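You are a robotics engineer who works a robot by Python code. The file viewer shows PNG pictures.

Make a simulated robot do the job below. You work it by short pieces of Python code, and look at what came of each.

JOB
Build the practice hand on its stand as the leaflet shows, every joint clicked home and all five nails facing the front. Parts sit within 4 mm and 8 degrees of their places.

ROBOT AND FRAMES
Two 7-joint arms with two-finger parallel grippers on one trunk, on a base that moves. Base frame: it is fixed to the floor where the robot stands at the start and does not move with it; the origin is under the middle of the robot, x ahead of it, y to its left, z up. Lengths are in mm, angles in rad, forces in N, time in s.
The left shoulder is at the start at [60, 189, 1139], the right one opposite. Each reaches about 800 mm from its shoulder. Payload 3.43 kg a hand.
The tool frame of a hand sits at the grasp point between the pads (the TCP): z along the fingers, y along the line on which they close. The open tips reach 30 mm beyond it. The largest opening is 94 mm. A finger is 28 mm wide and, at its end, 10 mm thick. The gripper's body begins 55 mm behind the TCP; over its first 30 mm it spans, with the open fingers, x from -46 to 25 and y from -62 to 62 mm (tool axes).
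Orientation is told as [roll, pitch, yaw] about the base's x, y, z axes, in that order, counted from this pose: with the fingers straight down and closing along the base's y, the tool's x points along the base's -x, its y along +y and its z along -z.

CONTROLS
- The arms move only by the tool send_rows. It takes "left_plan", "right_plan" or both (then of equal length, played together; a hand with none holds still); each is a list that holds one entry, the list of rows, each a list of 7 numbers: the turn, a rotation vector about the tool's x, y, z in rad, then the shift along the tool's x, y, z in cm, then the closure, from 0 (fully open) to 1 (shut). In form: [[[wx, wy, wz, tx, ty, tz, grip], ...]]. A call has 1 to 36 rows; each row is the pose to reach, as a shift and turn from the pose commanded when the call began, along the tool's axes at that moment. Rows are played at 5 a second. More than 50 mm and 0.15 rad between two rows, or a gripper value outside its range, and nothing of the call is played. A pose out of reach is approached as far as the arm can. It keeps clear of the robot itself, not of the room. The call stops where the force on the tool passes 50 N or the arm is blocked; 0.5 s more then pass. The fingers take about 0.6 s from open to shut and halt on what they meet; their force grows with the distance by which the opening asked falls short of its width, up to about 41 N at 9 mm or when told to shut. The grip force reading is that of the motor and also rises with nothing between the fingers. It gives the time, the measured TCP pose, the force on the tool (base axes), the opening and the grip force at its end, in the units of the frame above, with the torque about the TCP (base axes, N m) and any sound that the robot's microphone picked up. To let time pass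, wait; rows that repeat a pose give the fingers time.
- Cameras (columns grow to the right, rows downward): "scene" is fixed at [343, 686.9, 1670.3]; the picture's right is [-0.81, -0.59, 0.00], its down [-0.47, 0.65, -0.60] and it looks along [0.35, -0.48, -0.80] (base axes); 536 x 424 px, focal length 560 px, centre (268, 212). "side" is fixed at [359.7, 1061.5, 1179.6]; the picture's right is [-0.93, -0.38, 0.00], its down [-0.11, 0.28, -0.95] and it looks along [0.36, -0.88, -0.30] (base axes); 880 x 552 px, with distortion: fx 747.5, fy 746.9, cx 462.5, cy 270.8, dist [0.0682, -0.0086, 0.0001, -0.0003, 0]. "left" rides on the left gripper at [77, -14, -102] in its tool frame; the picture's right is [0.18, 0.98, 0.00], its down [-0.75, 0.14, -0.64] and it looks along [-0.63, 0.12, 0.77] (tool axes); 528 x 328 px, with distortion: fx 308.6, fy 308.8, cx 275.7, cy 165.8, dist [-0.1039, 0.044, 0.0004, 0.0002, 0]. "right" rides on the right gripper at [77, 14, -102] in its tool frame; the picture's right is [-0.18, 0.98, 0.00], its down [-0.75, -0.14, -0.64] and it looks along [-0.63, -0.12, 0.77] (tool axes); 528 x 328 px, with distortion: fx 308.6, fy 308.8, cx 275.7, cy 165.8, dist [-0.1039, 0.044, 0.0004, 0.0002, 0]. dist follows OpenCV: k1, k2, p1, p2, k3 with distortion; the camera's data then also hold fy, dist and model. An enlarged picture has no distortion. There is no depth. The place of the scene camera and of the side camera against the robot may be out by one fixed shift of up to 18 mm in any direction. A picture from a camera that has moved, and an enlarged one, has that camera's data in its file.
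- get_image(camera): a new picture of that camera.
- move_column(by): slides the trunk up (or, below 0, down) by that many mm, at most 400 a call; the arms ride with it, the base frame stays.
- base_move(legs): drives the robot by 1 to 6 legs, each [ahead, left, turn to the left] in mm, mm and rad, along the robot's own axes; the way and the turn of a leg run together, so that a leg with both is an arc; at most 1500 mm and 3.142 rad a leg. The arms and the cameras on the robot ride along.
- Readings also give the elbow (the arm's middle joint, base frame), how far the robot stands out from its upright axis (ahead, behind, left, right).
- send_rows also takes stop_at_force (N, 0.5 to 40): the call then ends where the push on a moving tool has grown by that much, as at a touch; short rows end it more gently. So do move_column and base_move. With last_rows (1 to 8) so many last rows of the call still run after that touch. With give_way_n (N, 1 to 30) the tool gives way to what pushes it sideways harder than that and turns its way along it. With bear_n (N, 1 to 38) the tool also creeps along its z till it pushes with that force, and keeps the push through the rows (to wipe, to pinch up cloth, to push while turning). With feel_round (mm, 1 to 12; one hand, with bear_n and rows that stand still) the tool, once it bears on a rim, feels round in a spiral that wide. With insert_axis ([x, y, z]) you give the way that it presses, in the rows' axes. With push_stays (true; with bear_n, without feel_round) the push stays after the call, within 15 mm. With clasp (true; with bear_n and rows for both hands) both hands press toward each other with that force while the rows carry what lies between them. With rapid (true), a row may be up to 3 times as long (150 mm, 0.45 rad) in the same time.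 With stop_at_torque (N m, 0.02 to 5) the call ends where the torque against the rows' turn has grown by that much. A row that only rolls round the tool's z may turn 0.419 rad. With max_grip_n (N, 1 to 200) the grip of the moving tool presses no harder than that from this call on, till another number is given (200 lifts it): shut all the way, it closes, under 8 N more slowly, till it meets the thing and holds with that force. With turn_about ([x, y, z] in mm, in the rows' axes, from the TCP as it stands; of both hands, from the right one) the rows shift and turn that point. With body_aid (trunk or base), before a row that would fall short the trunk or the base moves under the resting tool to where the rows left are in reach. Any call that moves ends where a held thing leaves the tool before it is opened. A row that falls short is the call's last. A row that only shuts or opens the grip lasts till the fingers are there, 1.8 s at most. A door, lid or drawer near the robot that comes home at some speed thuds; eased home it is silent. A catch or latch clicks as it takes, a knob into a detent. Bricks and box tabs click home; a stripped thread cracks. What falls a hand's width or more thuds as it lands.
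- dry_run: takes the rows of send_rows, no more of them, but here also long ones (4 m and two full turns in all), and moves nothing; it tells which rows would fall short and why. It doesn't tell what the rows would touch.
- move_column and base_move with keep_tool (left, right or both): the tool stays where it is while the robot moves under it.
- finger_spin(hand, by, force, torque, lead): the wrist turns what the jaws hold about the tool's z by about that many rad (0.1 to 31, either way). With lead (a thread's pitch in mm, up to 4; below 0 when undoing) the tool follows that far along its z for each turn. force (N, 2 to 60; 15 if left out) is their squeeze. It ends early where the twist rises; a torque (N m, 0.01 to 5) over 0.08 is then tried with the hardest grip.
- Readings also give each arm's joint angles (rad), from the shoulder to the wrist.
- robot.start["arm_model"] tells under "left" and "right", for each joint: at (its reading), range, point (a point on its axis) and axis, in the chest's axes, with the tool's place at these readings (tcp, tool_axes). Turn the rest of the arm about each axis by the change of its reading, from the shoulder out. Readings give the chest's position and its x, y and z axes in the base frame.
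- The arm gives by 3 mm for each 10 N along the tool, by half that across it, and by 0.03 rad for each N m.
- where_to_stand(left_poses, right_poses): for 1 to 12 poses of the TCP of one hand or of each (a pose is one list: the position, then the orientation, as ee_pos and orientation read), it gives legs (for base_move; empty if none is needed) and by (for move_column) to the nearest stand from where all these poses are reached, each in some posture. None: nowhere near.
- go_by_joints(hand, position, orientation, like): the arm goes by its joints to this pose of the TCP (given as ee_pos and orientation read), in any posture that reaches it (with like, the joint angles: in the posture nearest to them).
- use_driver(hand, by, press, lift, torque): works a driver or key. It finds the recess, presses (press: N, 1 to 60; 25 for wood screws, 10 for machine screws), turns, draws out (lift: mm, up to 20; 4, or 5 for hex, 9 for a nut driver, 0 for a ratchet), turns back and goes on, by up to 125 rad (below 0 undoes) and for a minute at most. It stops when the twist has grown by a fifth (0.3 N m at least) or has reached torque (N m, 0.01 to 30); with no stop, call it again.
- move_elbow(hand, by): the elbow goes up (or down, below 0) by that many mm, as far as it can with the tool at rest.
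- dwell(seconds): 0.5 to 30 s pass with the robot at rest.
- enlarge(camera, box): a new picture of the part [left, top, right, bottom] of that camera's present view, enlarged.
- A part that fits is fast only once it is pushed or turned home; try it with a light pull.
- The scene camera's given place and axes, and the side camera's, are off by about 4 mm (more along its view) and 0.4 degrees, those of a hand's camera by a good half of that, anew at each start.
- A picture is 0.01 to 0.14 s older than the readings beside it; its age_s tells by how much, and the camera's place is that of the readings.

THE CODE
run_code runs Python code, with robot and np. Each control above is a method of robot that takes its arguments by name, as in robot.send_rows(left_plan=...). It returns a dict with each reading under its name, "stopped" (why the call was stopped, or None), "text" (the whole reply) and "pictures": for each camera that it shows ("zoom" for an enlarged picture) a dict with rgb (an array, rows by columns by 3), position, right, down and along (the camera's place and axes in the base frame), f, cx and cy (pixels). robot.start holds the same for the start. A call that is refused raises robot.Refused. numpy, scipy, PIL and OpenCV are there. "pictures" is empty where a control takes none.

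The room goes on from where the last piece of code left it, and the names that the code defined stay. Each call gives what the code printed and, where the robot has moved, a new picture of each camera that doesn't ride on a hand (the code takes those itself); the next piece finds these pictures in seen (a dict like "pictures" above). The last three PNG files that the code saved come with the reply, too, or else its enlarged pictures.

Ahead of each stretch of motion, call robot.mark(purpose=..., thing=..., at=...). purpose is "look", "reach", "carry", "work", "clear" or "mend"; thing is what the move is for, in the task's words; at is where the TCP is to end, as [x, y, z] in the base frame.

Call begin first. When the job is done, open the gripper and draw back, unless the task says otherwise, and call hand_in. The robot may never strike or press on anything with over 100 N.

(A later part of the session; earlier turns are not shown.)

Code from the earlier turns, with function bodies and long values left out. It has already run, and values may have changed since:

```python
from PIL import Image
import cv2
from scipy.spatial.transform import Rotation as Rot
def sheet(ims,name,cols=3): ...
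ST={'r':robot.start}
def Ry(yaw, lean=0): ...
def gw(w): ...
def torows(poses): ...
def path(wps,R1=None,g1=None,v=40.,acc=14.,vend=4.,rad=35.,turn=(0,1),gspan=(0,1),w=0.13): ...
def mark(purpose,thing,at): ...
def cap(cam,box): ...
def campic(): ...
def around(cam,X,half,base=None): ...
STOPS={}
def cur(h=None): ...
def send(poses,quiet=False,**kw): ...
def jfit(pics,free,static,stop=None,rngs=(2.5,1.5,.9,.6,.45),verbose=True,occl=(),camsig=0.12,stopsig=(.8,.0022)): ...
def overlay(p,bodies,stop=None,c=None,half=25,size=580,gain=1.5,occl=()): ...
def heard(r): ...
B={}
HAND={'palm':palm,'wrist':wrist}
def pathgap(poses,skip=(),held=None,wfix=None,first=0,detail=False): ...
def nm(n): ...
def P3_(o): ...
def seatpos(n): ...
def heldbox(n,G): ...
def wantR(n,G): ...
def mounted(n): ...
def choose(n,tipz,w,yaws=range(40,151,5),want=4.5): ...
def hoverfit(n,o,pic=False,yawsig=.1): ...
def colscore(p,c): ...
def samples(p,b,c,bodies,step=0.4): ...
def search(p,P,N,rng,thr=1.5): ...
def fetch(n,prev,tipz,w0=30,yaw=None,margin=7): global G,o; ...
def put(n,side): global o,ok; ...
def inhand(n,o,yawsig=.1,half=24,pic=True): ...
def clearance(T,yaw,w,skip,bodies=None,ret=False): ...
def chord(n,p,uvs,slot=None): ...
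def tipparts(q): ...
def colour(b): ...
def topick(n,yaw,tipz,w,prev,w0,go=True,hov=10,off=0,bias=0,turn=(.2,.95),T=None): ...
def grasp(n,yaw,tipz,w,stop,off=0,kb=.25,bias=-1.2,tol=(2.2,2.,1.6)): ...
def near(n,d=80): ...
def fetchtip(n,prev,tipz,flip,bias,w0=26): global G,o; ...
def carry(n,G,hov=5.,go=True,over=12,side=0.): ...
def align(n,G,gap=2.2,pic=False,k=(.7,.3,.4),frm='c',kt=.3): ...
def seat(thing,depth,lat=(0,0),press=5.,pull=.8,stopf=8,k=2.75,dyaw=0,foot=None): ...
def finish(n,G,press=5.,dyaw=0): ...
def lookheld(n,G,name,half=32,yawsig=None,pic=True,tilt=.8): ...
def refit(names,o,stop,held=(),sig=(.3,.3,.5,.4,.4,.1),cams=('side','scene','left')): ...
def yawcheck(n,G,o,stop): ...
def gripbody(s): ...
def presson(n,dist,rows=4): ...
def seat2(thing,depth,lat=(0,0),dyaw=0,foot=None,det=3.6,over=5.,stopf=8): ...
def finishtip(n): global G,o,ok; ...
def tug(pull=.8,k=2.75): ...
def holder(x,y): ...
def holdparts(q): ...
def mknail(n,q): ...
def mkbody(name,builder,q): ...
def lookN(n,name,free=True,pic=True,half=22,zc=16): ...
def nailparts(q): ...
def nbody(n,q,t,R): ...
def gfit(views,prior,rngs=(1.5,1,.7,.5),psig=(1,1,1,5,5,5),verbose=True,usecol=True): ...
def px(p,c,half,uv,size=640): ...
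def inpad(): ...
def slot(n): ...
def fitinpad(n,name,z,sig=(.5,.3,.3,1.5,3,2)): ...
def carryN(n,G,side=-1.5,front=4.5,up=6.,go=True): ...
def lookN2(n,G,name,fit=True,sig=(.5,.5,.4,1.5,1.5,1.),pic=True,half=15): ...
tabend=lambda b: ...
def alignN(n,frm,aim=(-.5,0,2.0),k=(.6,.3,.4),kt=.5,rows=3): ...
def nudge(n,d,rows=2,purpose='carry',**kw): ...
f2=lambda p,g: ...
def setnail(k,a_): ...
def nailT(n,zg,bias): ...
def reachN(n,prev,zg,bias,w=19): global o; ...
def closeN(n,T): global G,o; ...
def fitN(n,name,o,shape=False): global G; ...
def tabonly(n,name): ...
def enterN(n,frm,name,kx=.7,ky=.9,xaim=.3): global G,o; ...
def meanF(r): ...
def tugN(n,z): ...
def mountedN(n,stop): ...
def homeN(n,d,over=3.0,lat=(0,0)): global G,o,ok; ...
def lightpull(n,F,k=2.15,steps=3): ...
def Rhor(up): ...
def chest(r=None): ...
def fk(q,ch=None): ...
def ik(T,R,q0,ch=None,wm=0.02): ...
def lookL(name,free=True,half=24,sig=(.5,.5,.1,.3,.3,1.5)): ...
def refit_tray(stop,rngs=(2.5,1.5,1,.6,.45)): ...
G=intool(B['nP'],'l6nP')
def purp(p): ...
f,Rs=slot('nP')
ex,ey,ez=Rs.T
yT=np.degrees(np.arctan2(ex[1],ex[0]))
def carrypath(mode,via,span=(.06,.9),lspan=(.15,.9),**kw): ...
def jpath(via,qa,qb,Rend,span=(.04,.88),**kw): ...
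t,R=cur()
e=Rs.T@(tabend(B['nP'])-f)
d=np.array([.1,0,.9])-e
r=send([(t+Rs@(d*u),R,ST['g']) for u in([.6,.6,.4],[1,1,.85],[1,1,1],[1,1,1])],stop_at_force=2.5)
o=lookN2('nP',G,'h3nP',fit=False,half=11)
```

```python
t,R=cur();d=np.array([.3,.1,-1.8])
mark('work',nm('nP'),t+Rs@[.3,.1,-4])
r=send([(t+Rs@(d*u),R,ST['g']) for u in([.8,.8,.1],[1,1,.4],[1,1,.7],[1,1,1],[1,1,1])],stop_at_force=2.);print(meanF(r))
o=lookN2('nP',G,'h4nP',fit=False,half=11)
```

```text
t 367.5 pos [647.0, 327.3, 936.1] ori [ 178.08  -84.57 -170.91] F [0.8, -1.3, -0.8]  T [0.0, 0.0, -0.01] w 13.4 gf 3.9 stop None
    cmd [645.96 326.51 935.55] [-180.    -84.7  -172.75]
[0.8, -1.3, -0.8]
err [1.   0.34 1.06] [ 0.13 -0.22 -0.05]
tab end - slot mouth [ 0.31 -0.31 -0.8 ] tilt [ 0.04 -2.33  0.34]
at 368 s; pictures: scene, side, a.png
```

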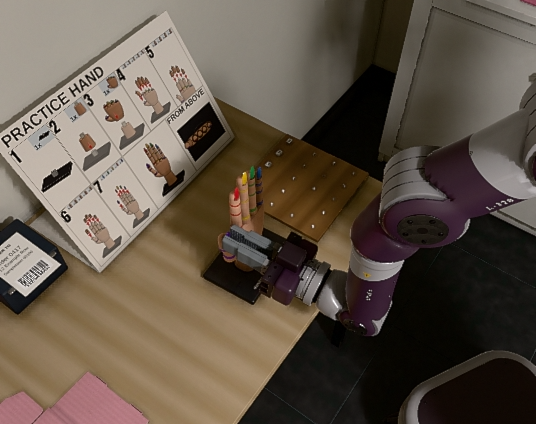

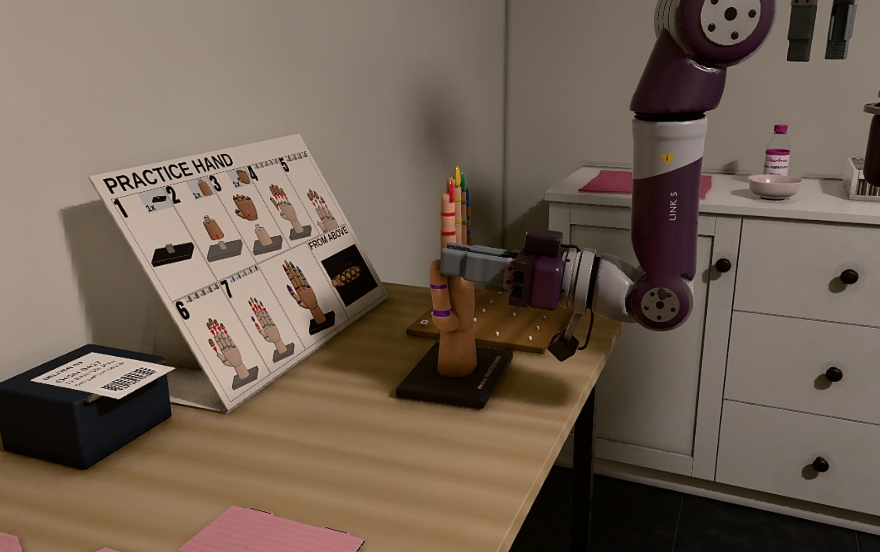

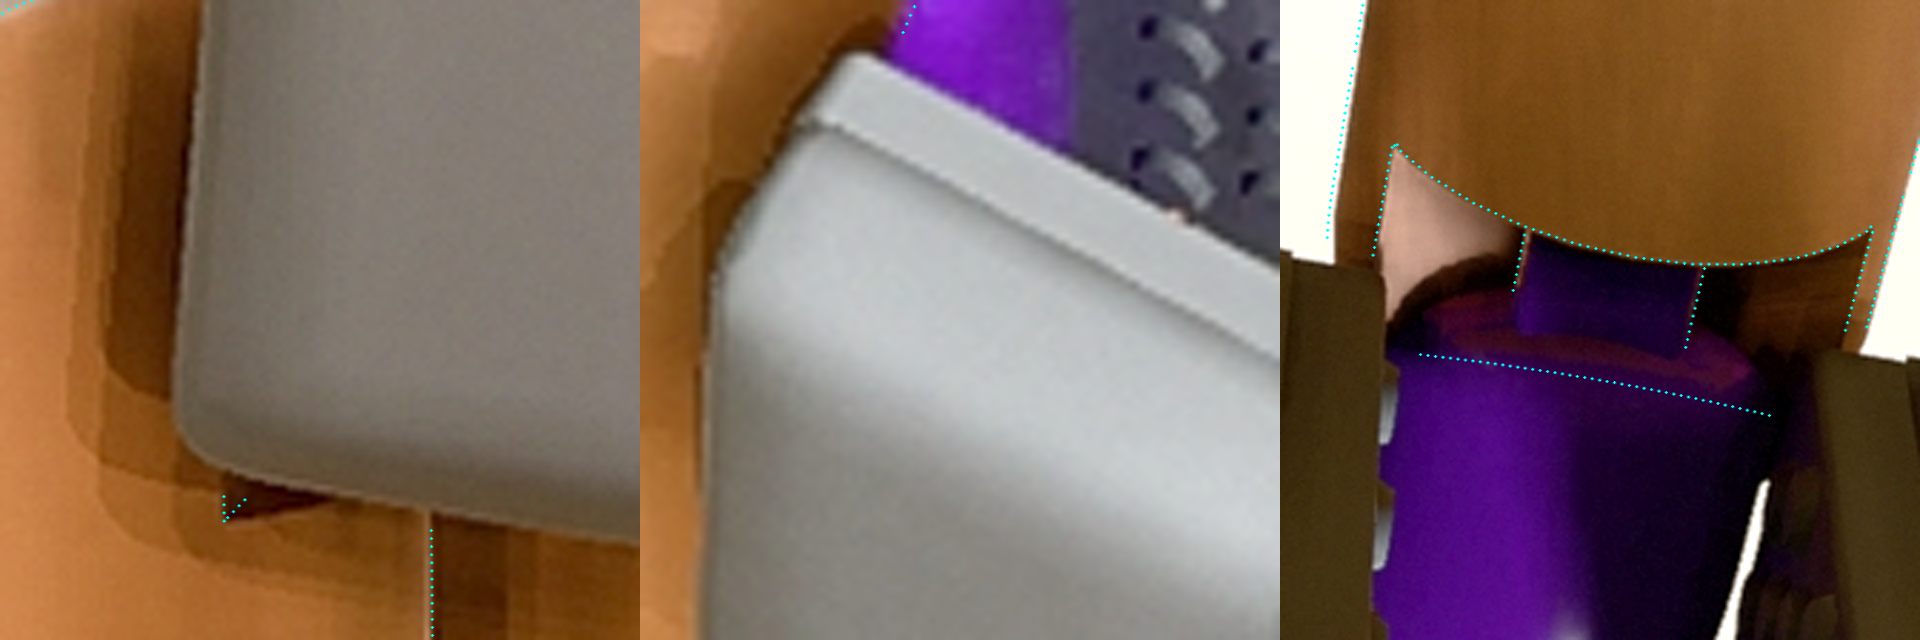

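```python
t,R=cur();d=np.array([-.1,.25,-2.0])
mark('work',nm('nP'),t+Rs@[-.1,.25,-3.7])
r=send([(t+Rs@(d*u),R,ST['g']) for u in([.6,.6,.25],[1,1,.5],[1,1,.75],[1,1,1],[1,1,1],[1,1,1])],stop_at_force=2.5);print(meanF(r))
o=lookN2('nP',G,'h5nP',fit=False,half=11)
```

```text
t 368.9 pos [646.9, 326.8, 935.2] ori [ 178.08  -84.57 -170.8 ] F [-1.4, 0.1, 0.2] [-0.92, 0.36, 0.86] T [0.0, 0.02, -0.03] w 13.4 gf 4.3 stop None
    cmd [645.83 326.75 933.55] [-180.    -84.7  -172.75]
[-0.92, 0.36, 0.86]
err [1.24 0.02 0.63] [ 0.14 -0.24  0.02]
tab end - slot mouth [ 0.42 -0.36 -3.21] tilt [ 0.05 -2.36  0.42]
at 369 s; pictures: scene, side, a.png
```

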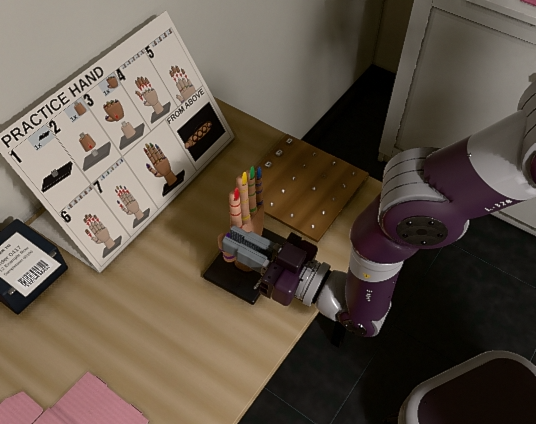

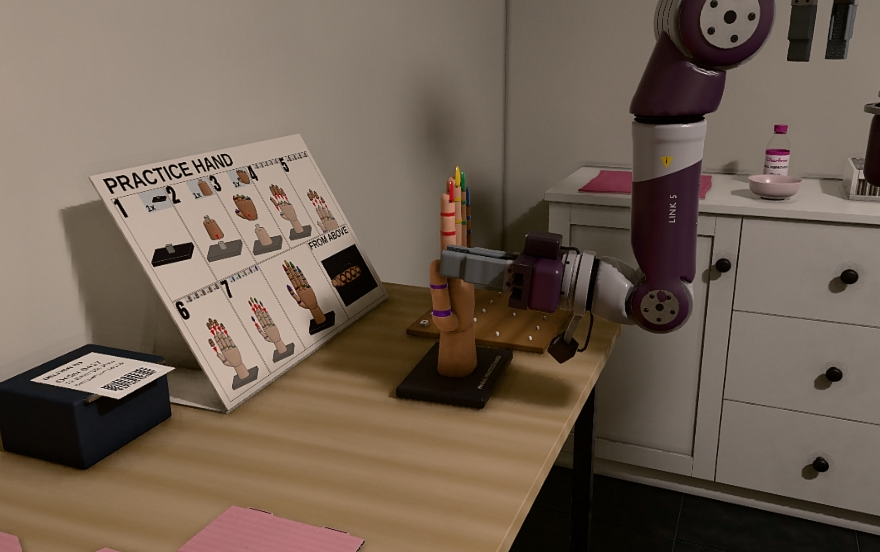

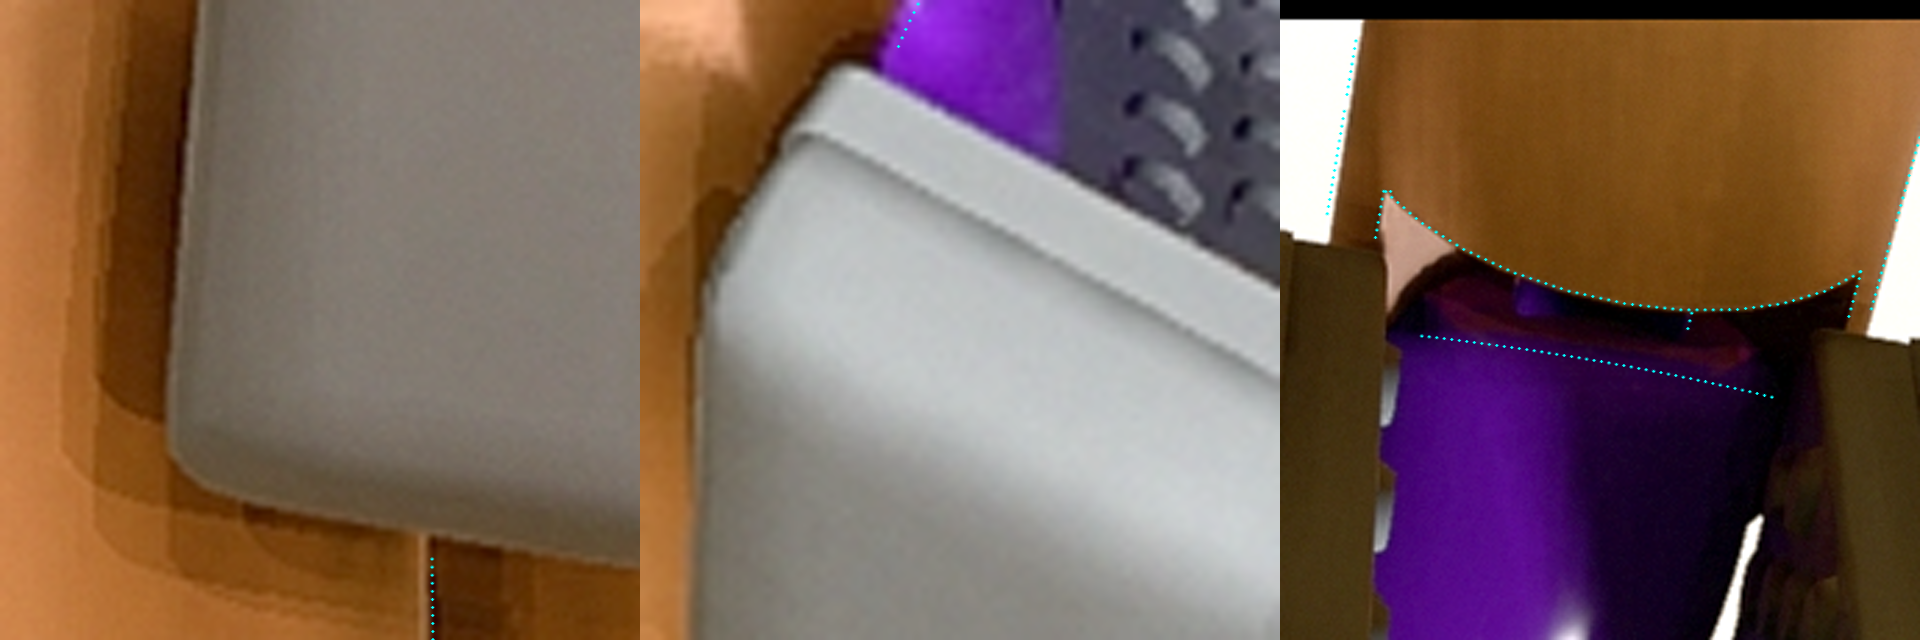

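```python
t,R=cur();d=np.array([-.15,.15,-2.4])
mark('work',nm('nP'),t+Rs@[-.15,.15,-1.3])
r=send([(t+Rs@(d*u),R,ST['g']) for u in([.6,.6,.3],[1,1,.55],[1,1,.8],[1,1,1],[1,1,1],[1,1,1])],stop_at_force=7);print(meanF(r),heard(r))
o=lookN2('nP',G,'h6nP',fit=False,half=14)
```

```text
t 370.3 pos [646.9, 326.6, 932.1] ori [ 178.53  -84.51 -171.49] F [1.3, -1.2, 1.4] [0.48, -1.44, 0.98] T [0.02, 0.01, -0.04] w 13.0 gf 3.7 stop None
    ['heard: snap']
    cmd [645.67 326.88 931.15] [-180.    -84.7  -172.75]
[0.48, -1.44, 0.98] ['heard: snap']
err [1.36 0.4  0.46] [ 0.17 -0.21 -0.11]
tab end - slot mouth [ 0.42  0.09 -5.8 ] tilt [ 0.07 -2.33  0.28]
at 370 s; pictures: scene, side, a.png
```

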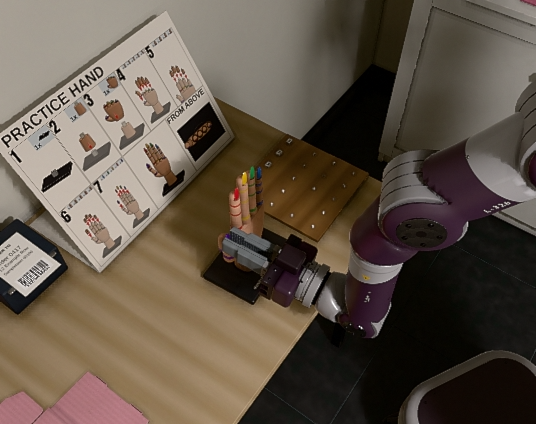

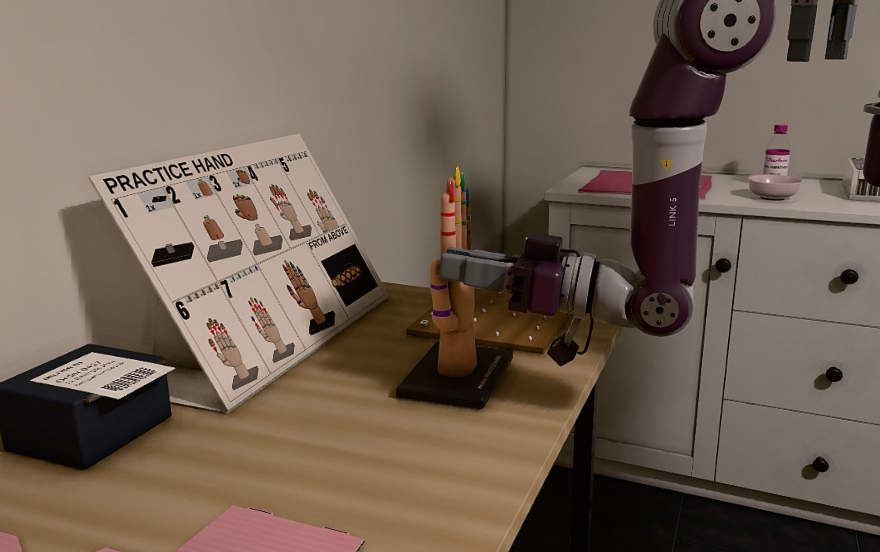

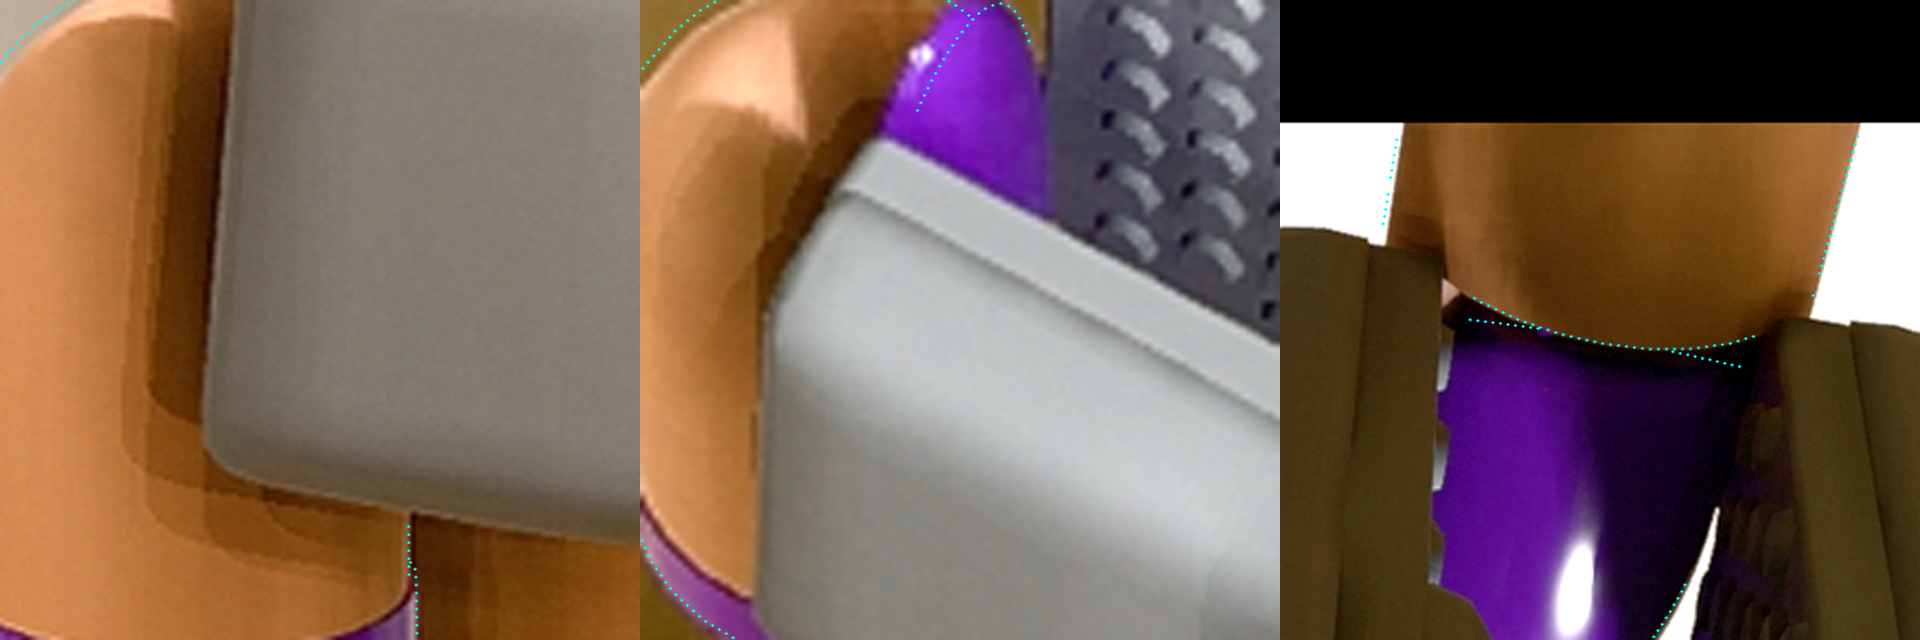

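```python
t,R=cur();mark('work',nm('nP'),t+[0,0,1]);z0=ST['r']['left_ee_pos'][2]
r=send([(t+[0,0,d],R,ST['g']) for d in(.4,.7,.7,.7,.7)]);print(meanF(r),heard(r))
for i in range(4):
    if heard(r) or meanF(r)[2]<-.9 or r['stopped']: break
    t,R=cur();r=send([(t+[0,0,.25],R,ST['g'])]*3);print(meanF(r),heard(r))
o=lookN2('nP',G,'h7nP',fit=False,half=14)
```

```text
t 371.4 pos [647.0, 326.6, 932.1] ori [ 178.42  -84.51 -171.37] F [-0.3, -0.5, 0.2] [0.1, -1.34, 0.37] T [-0.03, -0.01, -0.06] w 13.0 gf 4.3 stop None
    cmd [645.67 326.88 931.85] [-180.    -84.7  -172.75]
[0.1, -1.34, 0.37] []
t 372.1 pos [647.2, 326.4, 932.5] ori [ 178.25  -84.68 -171.2 ] F [-0.8, -1.1, -0.7] [-0.57, -1.07, -1.57] T [-0.03, 0.03, 0.01] w 13.0 gf 4.2 stop None
    cmd [645.67 326.88 932.1 ] [-180.    -84.7  -172.75]
[-0.57, -1.07, -1.57] []
err [ 1.52  0.35 -0.14] [ 0.13 -0.09 -0.04]
tab end - slot mouth [ 0.54  0.04 -5.52] tilt [ 0.05 -2.2   0.36]
at 372 s; pictures: scene, side, a.png
```

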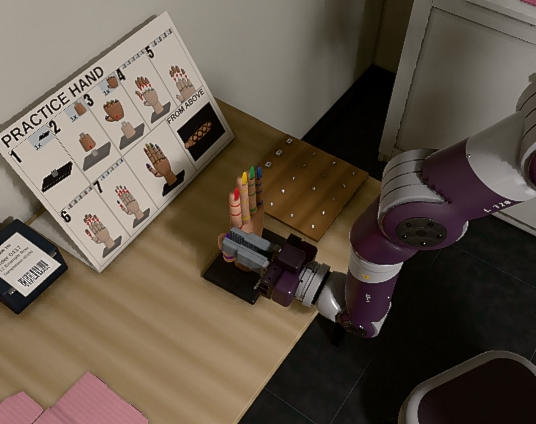

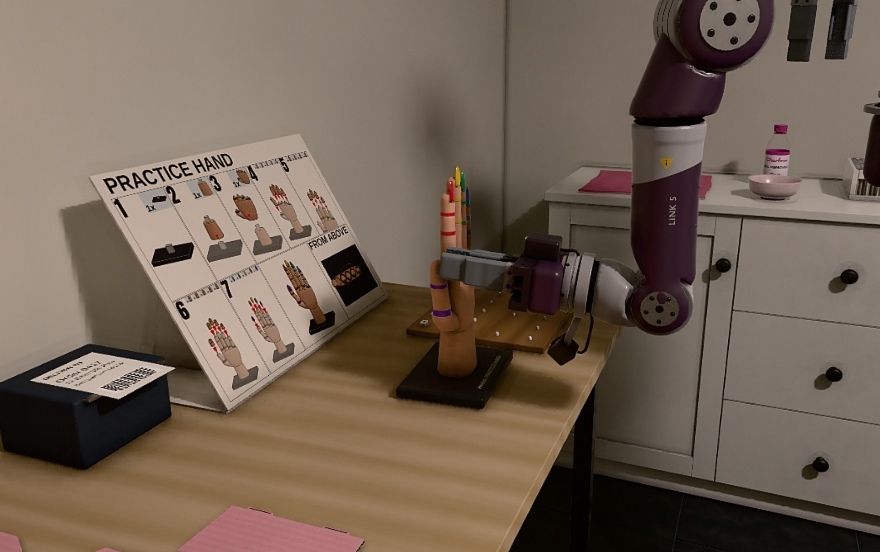

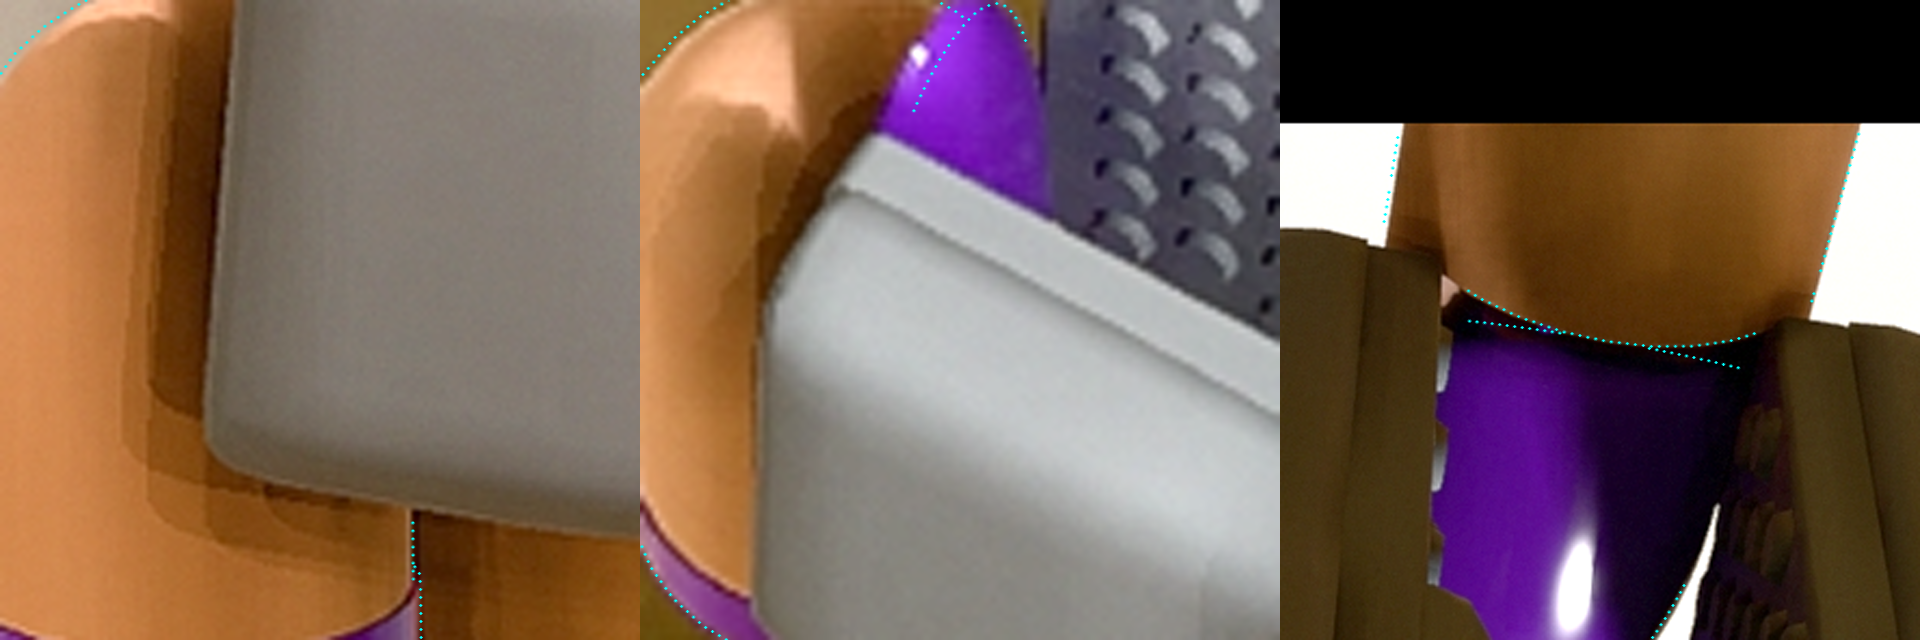

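```python
cmd0=ST['cmd'];g0=ST['g'];t,R=cmd0
bn=B.pop('nP');bm=nbody('nP',dict(bn.q),f+[0,0,1.5],Rs.copy());HAND['nP']=bm
pre=[(t,R,gw(19)),(t-ex*.8+[0,0,.2],R,gw(23)),(t-ex*4+[0,0,.6],R,gw(23))]
ST['cmd']=pre[-1][:2];ST['g']=pre[-1][2]
Te=np.array([556.,305.,985.]);Re=Ry(yT-3,-62)
P=pre+path([t-ex*45+[0,0,4],Te],Re,0.,v=26,acc=8,vend=5,rad=30,turn=(.18,1),gspan=(.25,.9),w=.09)
ST['cmd']=cmd0;ST['g']=g0
print(len(P));gp=pathgap(P,first=3)
dr=robot.dry_run(left_plan=[torows(P)])['text'];print(dr)
q=np.array(ST['r']['left_joint angles'])
for p,R_,g in P: q,e=ik(p,R_,q)
print(q,fk(q)[2][[3,5]])
if 'every row is in reach' in dr and gp>1.5:
    mark('clear',nm('nP'),Te);r=send(P);print(heard(r))
```

```text
13
gaps -0.2tP 2.3tP 4.3tP 7.4tP 15.8tP 28.3pR 39.3pR 48.2pR 55.7mR 62.2mY 68.9mY 76.3mY 84.0mY
every row is in reach
[ 1.02  0.35  1.03  2.   -0.39 -1.3  -0.1 ] [[ 401.2   306.04 1352.42]
 [ 375.52  291.57 1081.29]]
t 375.9 pos [555.6, 304.7, 983.6] ori [ -0.11 -62.45   4.18] F [-0.2, -0.5, 0.0]  T [-0.01, 0.02, 0.01] w 93.8 gf 0.1 stop None
    cmd [556. 305. 985.] [  0.   -62.     4.25]
[]
at 376 s; pictures: scene, side
```

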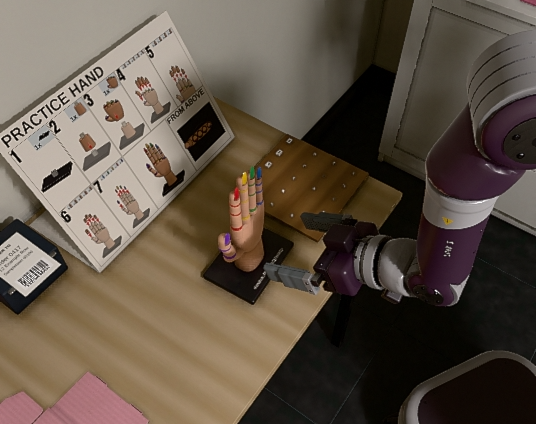

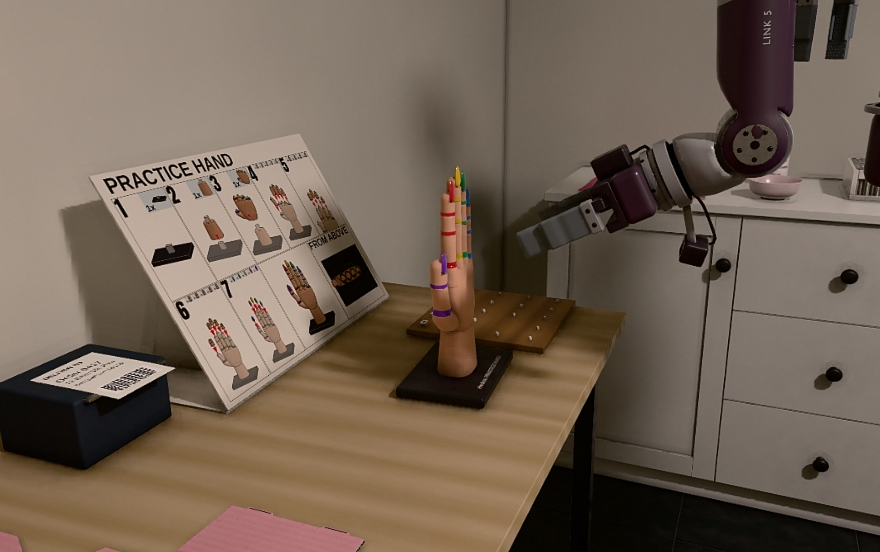

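```python
def br(p,g=1.6): return (255*(np.clip(np.asarray(p['rgb']).astype(float)*g,0,255)/255)**.85).astype(np.uint8)
full=campic()
sheet([cv2.resize(br(full,1.2)[::-1,::-1],(1056,656),interpolation=cv2.INTER_CUBIC),br(cap('side',[200,205,390,340]),1.7)],'a.png',2)
ims=[]
for n in('nP','nR','nY','nG','nB'):
    f_,Rs_=slot(n);c=f_+[0,0,5];p=around('side',c,18);ims.append(overlay(p,[HAND['t'+n[1]]],None,c,19,size=380,gain=1.8,occl=[x for k,x in HAND.items() if k!='t'+n[1]]))
for n in('nP','nR','nY','nG','nB'):
    f_,Rs_=slot(n);c=f_+[0,0,5];p=around('left',c,20,full);ims.append(overlay(p,[],None,c,19,size=380,gain=1.2)[::-1,::-1])
sheet(ims,'b.png',5)
sheet([br(around('side',[680,285,905],145),1.6),br(around('scene',[690,220,870],190),1.6)],'c.png',2)
```

```text
at 376 s; pictures: b.png, c.png
```

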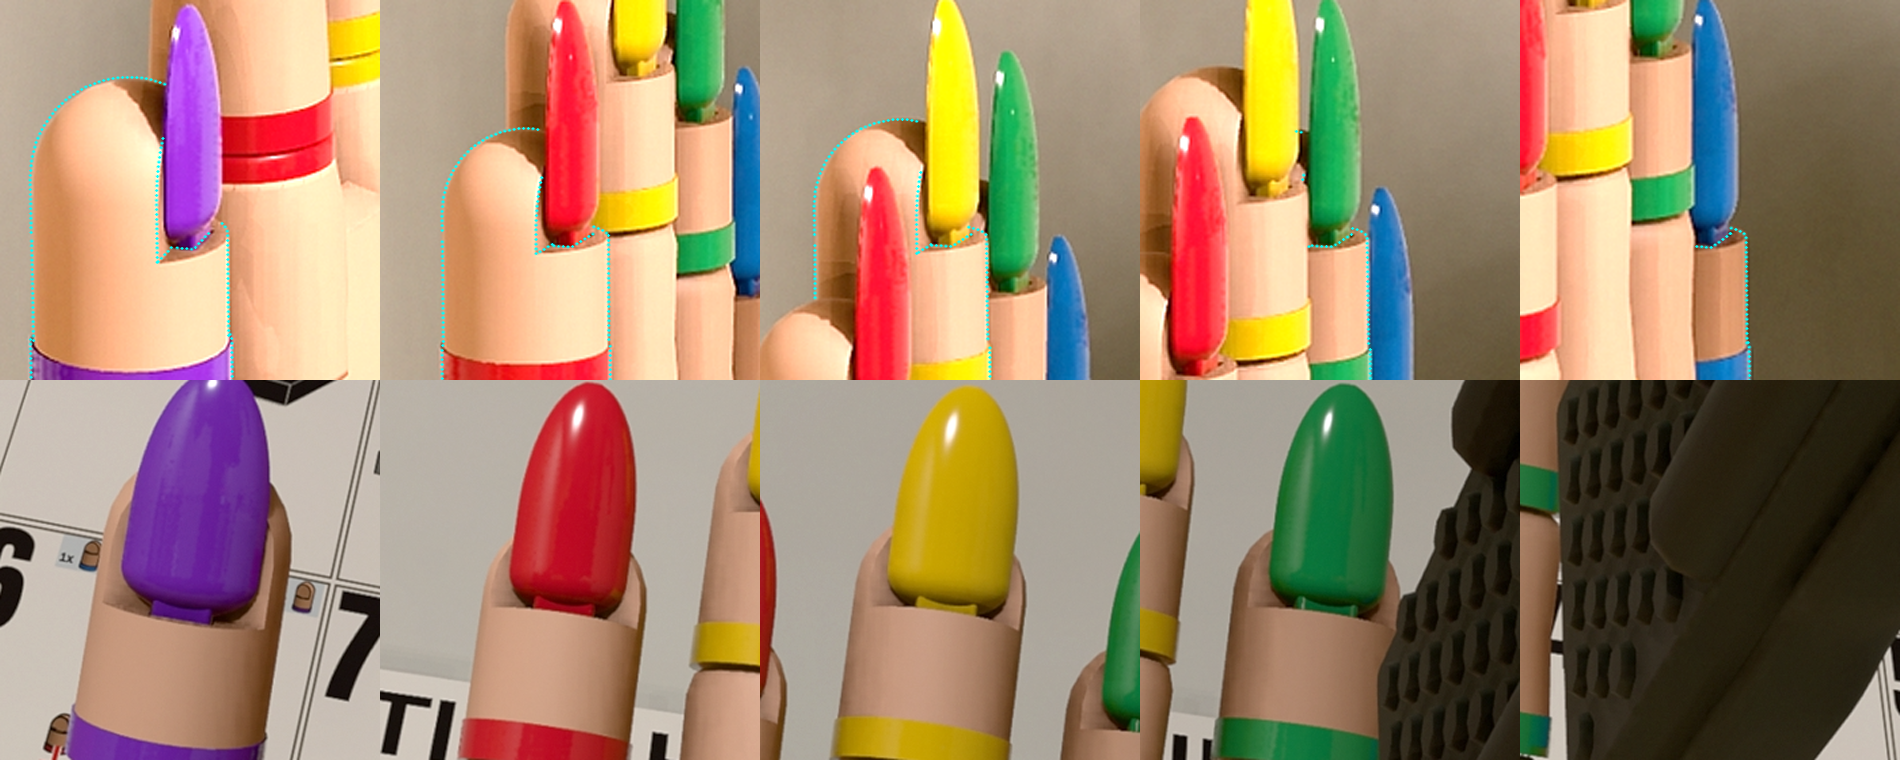

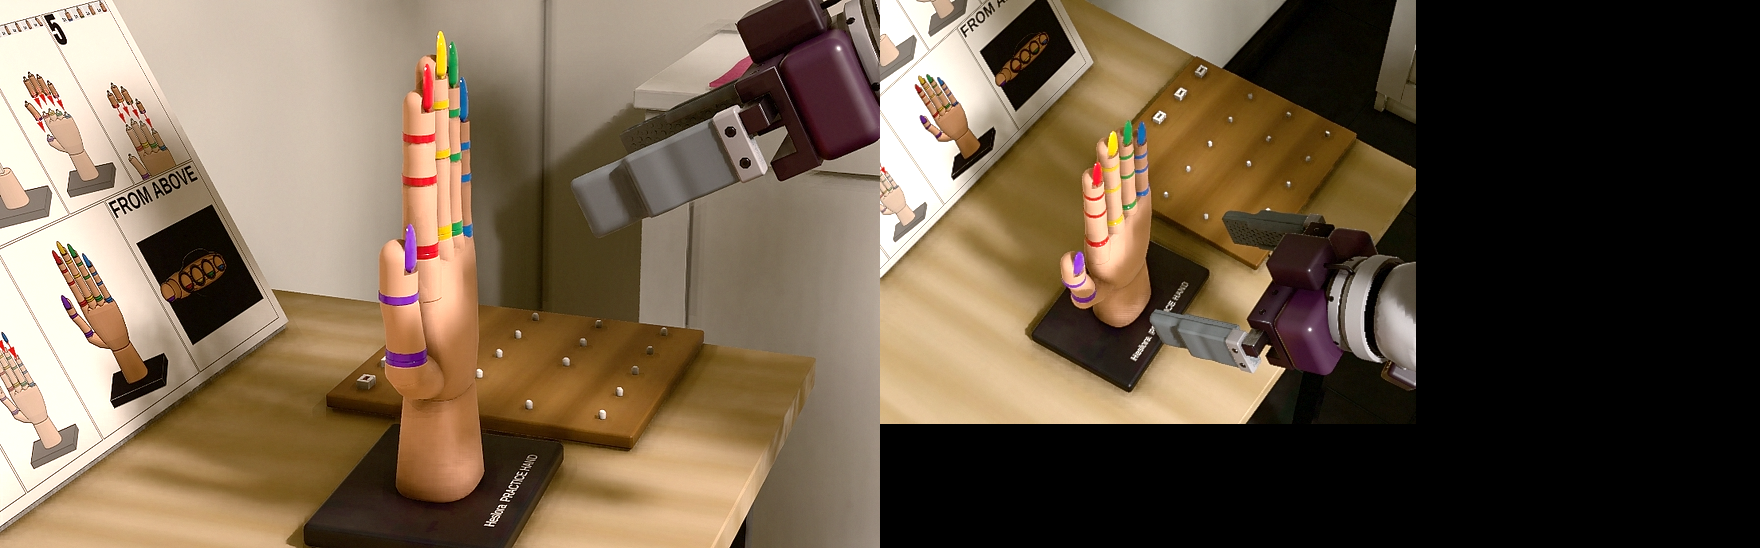

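```python
S0=robot.start['pictures'];now={k:robot.get_image(camera=k)['pictures'][k] for k in('side','scene')}
ims=[]
for k in('side','scene'):
    a=np.asarray(S0[k]['rgb']).astype(float);b_=np.asarray(now[k]['rgb']).astype(float);b_*=np.median(a)/np.median(b_)
    g1,g2=a.mean(2),b_.mean(2);ims.append(np.clip(np.stack([g1,g2,g2],2)*1.7,0,255).astype(np.uint8))
sheet(ims,'a.png',2)
sheet([cv2.resize(br(full,1.2)[::-1,::-1],(1056,656),interpolation=cv2.INTER_CUBIC),br(cap('side',[245,245,390,336]),1.7)],'b.png',2)
ref={k:(b.t.copy(),b.R.copy()) for k,b in HAND.items()}
st=[x for k,x in HAND.items()]
pp=[around('side',X,45) for X in([680,325,905],[680,270,985],[680,270,925])]+[around('scene',X,45) for X in([680,325,905],[680,260,985],[680,260,930])]
fr=[(HAND[k],[1,1,1,.5,.5,.3]) for k in('tP','tR','tY','tG','tB')]
jfit(pp,fr,[],None,occl=[x for k,x in HAND.items() if k[0]!='t'],rngs=(1.5,1.,.6,.45),verbose=False,camsig=.04)
for k in('tP','tR','tY','tG','tB'): print(k,'moved since mounting',HAND[k].t-ref[k][0],np.degrees(Rot.from_matrix(HAND[k].R@ref[k][1].T).as_rotvec()))
```

```text
tP moved since mounting [ 0.06 -0.06 -0.16] [-0.2  -0.83 -0.05]
tR moved since mounting [ 0.25 -0.31 -0.36] [-0.36 -0.45  0.07]
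tY moved since mounting [ 0.09 -0.25  0.01] [-0.13 -0.71  0.11]
tG moved since mounting [ 0.11 -0.28 -0.04] [-0.16 -0.4   0.07]
tB moved since mounting [ 0.02 -0.08 -0.08] [-0.09 -0.18  0.02]
at 376 s; pictures: a.png
```

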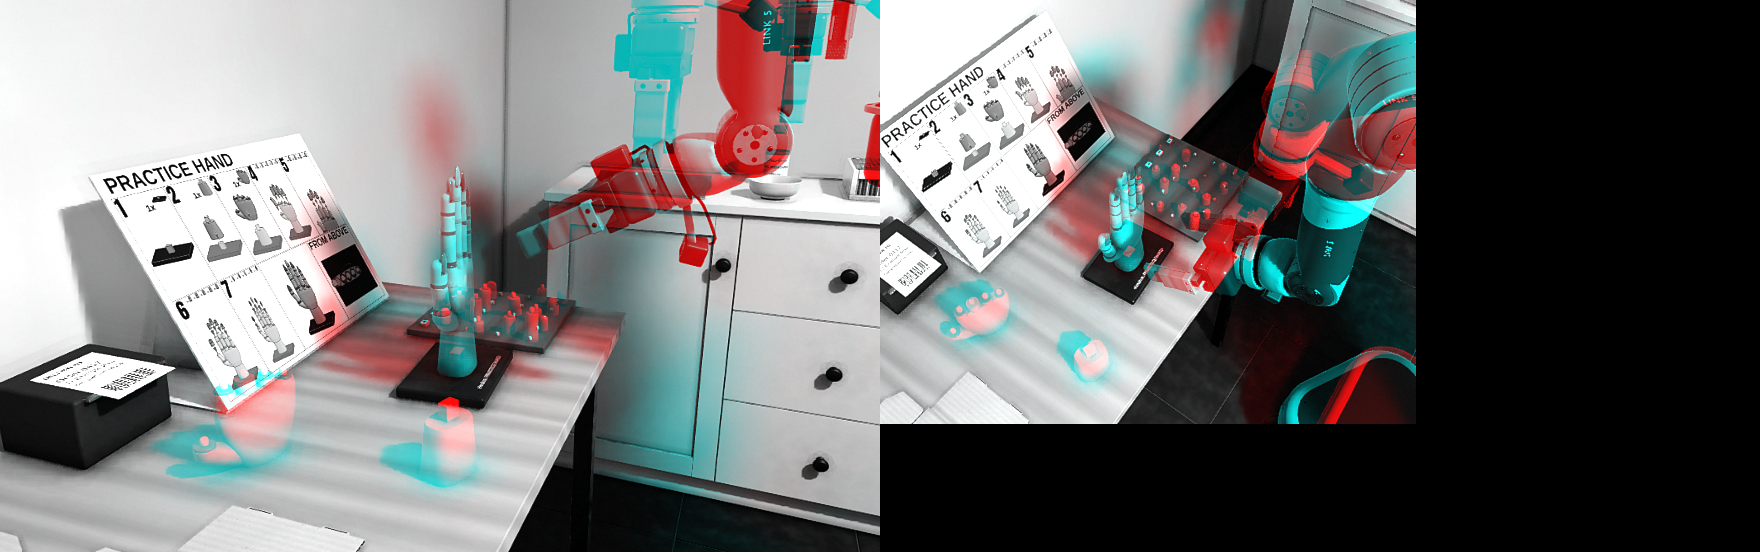

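```python
sheet([cv2.resize(br(full,1.2)[::-1,::-1],(845,525),interpolation=cv2.INTER_CUBIC),br(cap('side',[245,245,390,336]),1.7)],'d.png',2)
print({k:round(float(np.degrees(np.arctan2(HAND[k].R[1,0],HAND[k].R[0,0]))),1) for k in('tP','tR','tY','tG','tB')})
```

```text
{'tP': 7.2, 'tR': 4.1, 'tY': 5.4, 'tG': 5.5, 'tB': 5.1}
at 376 s; pictures: d.png
```

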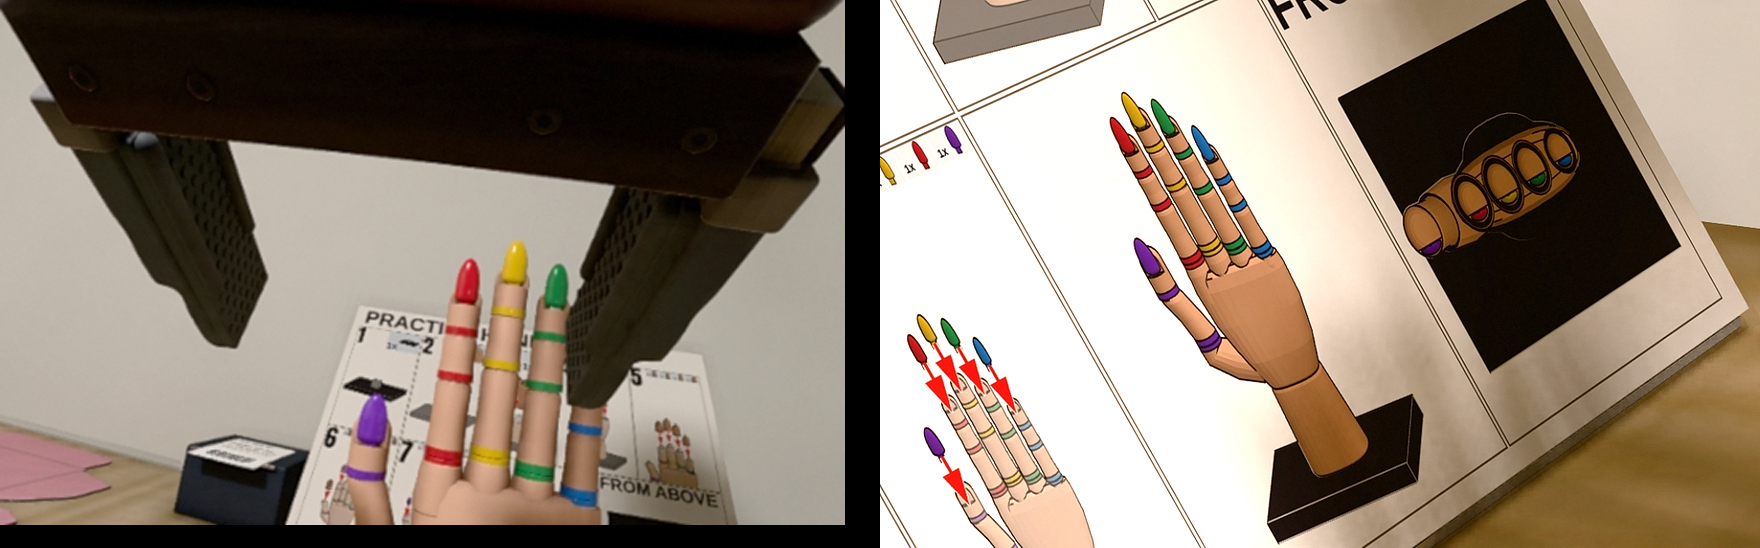

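Request:
hand_in()

```text
Handed in.
```

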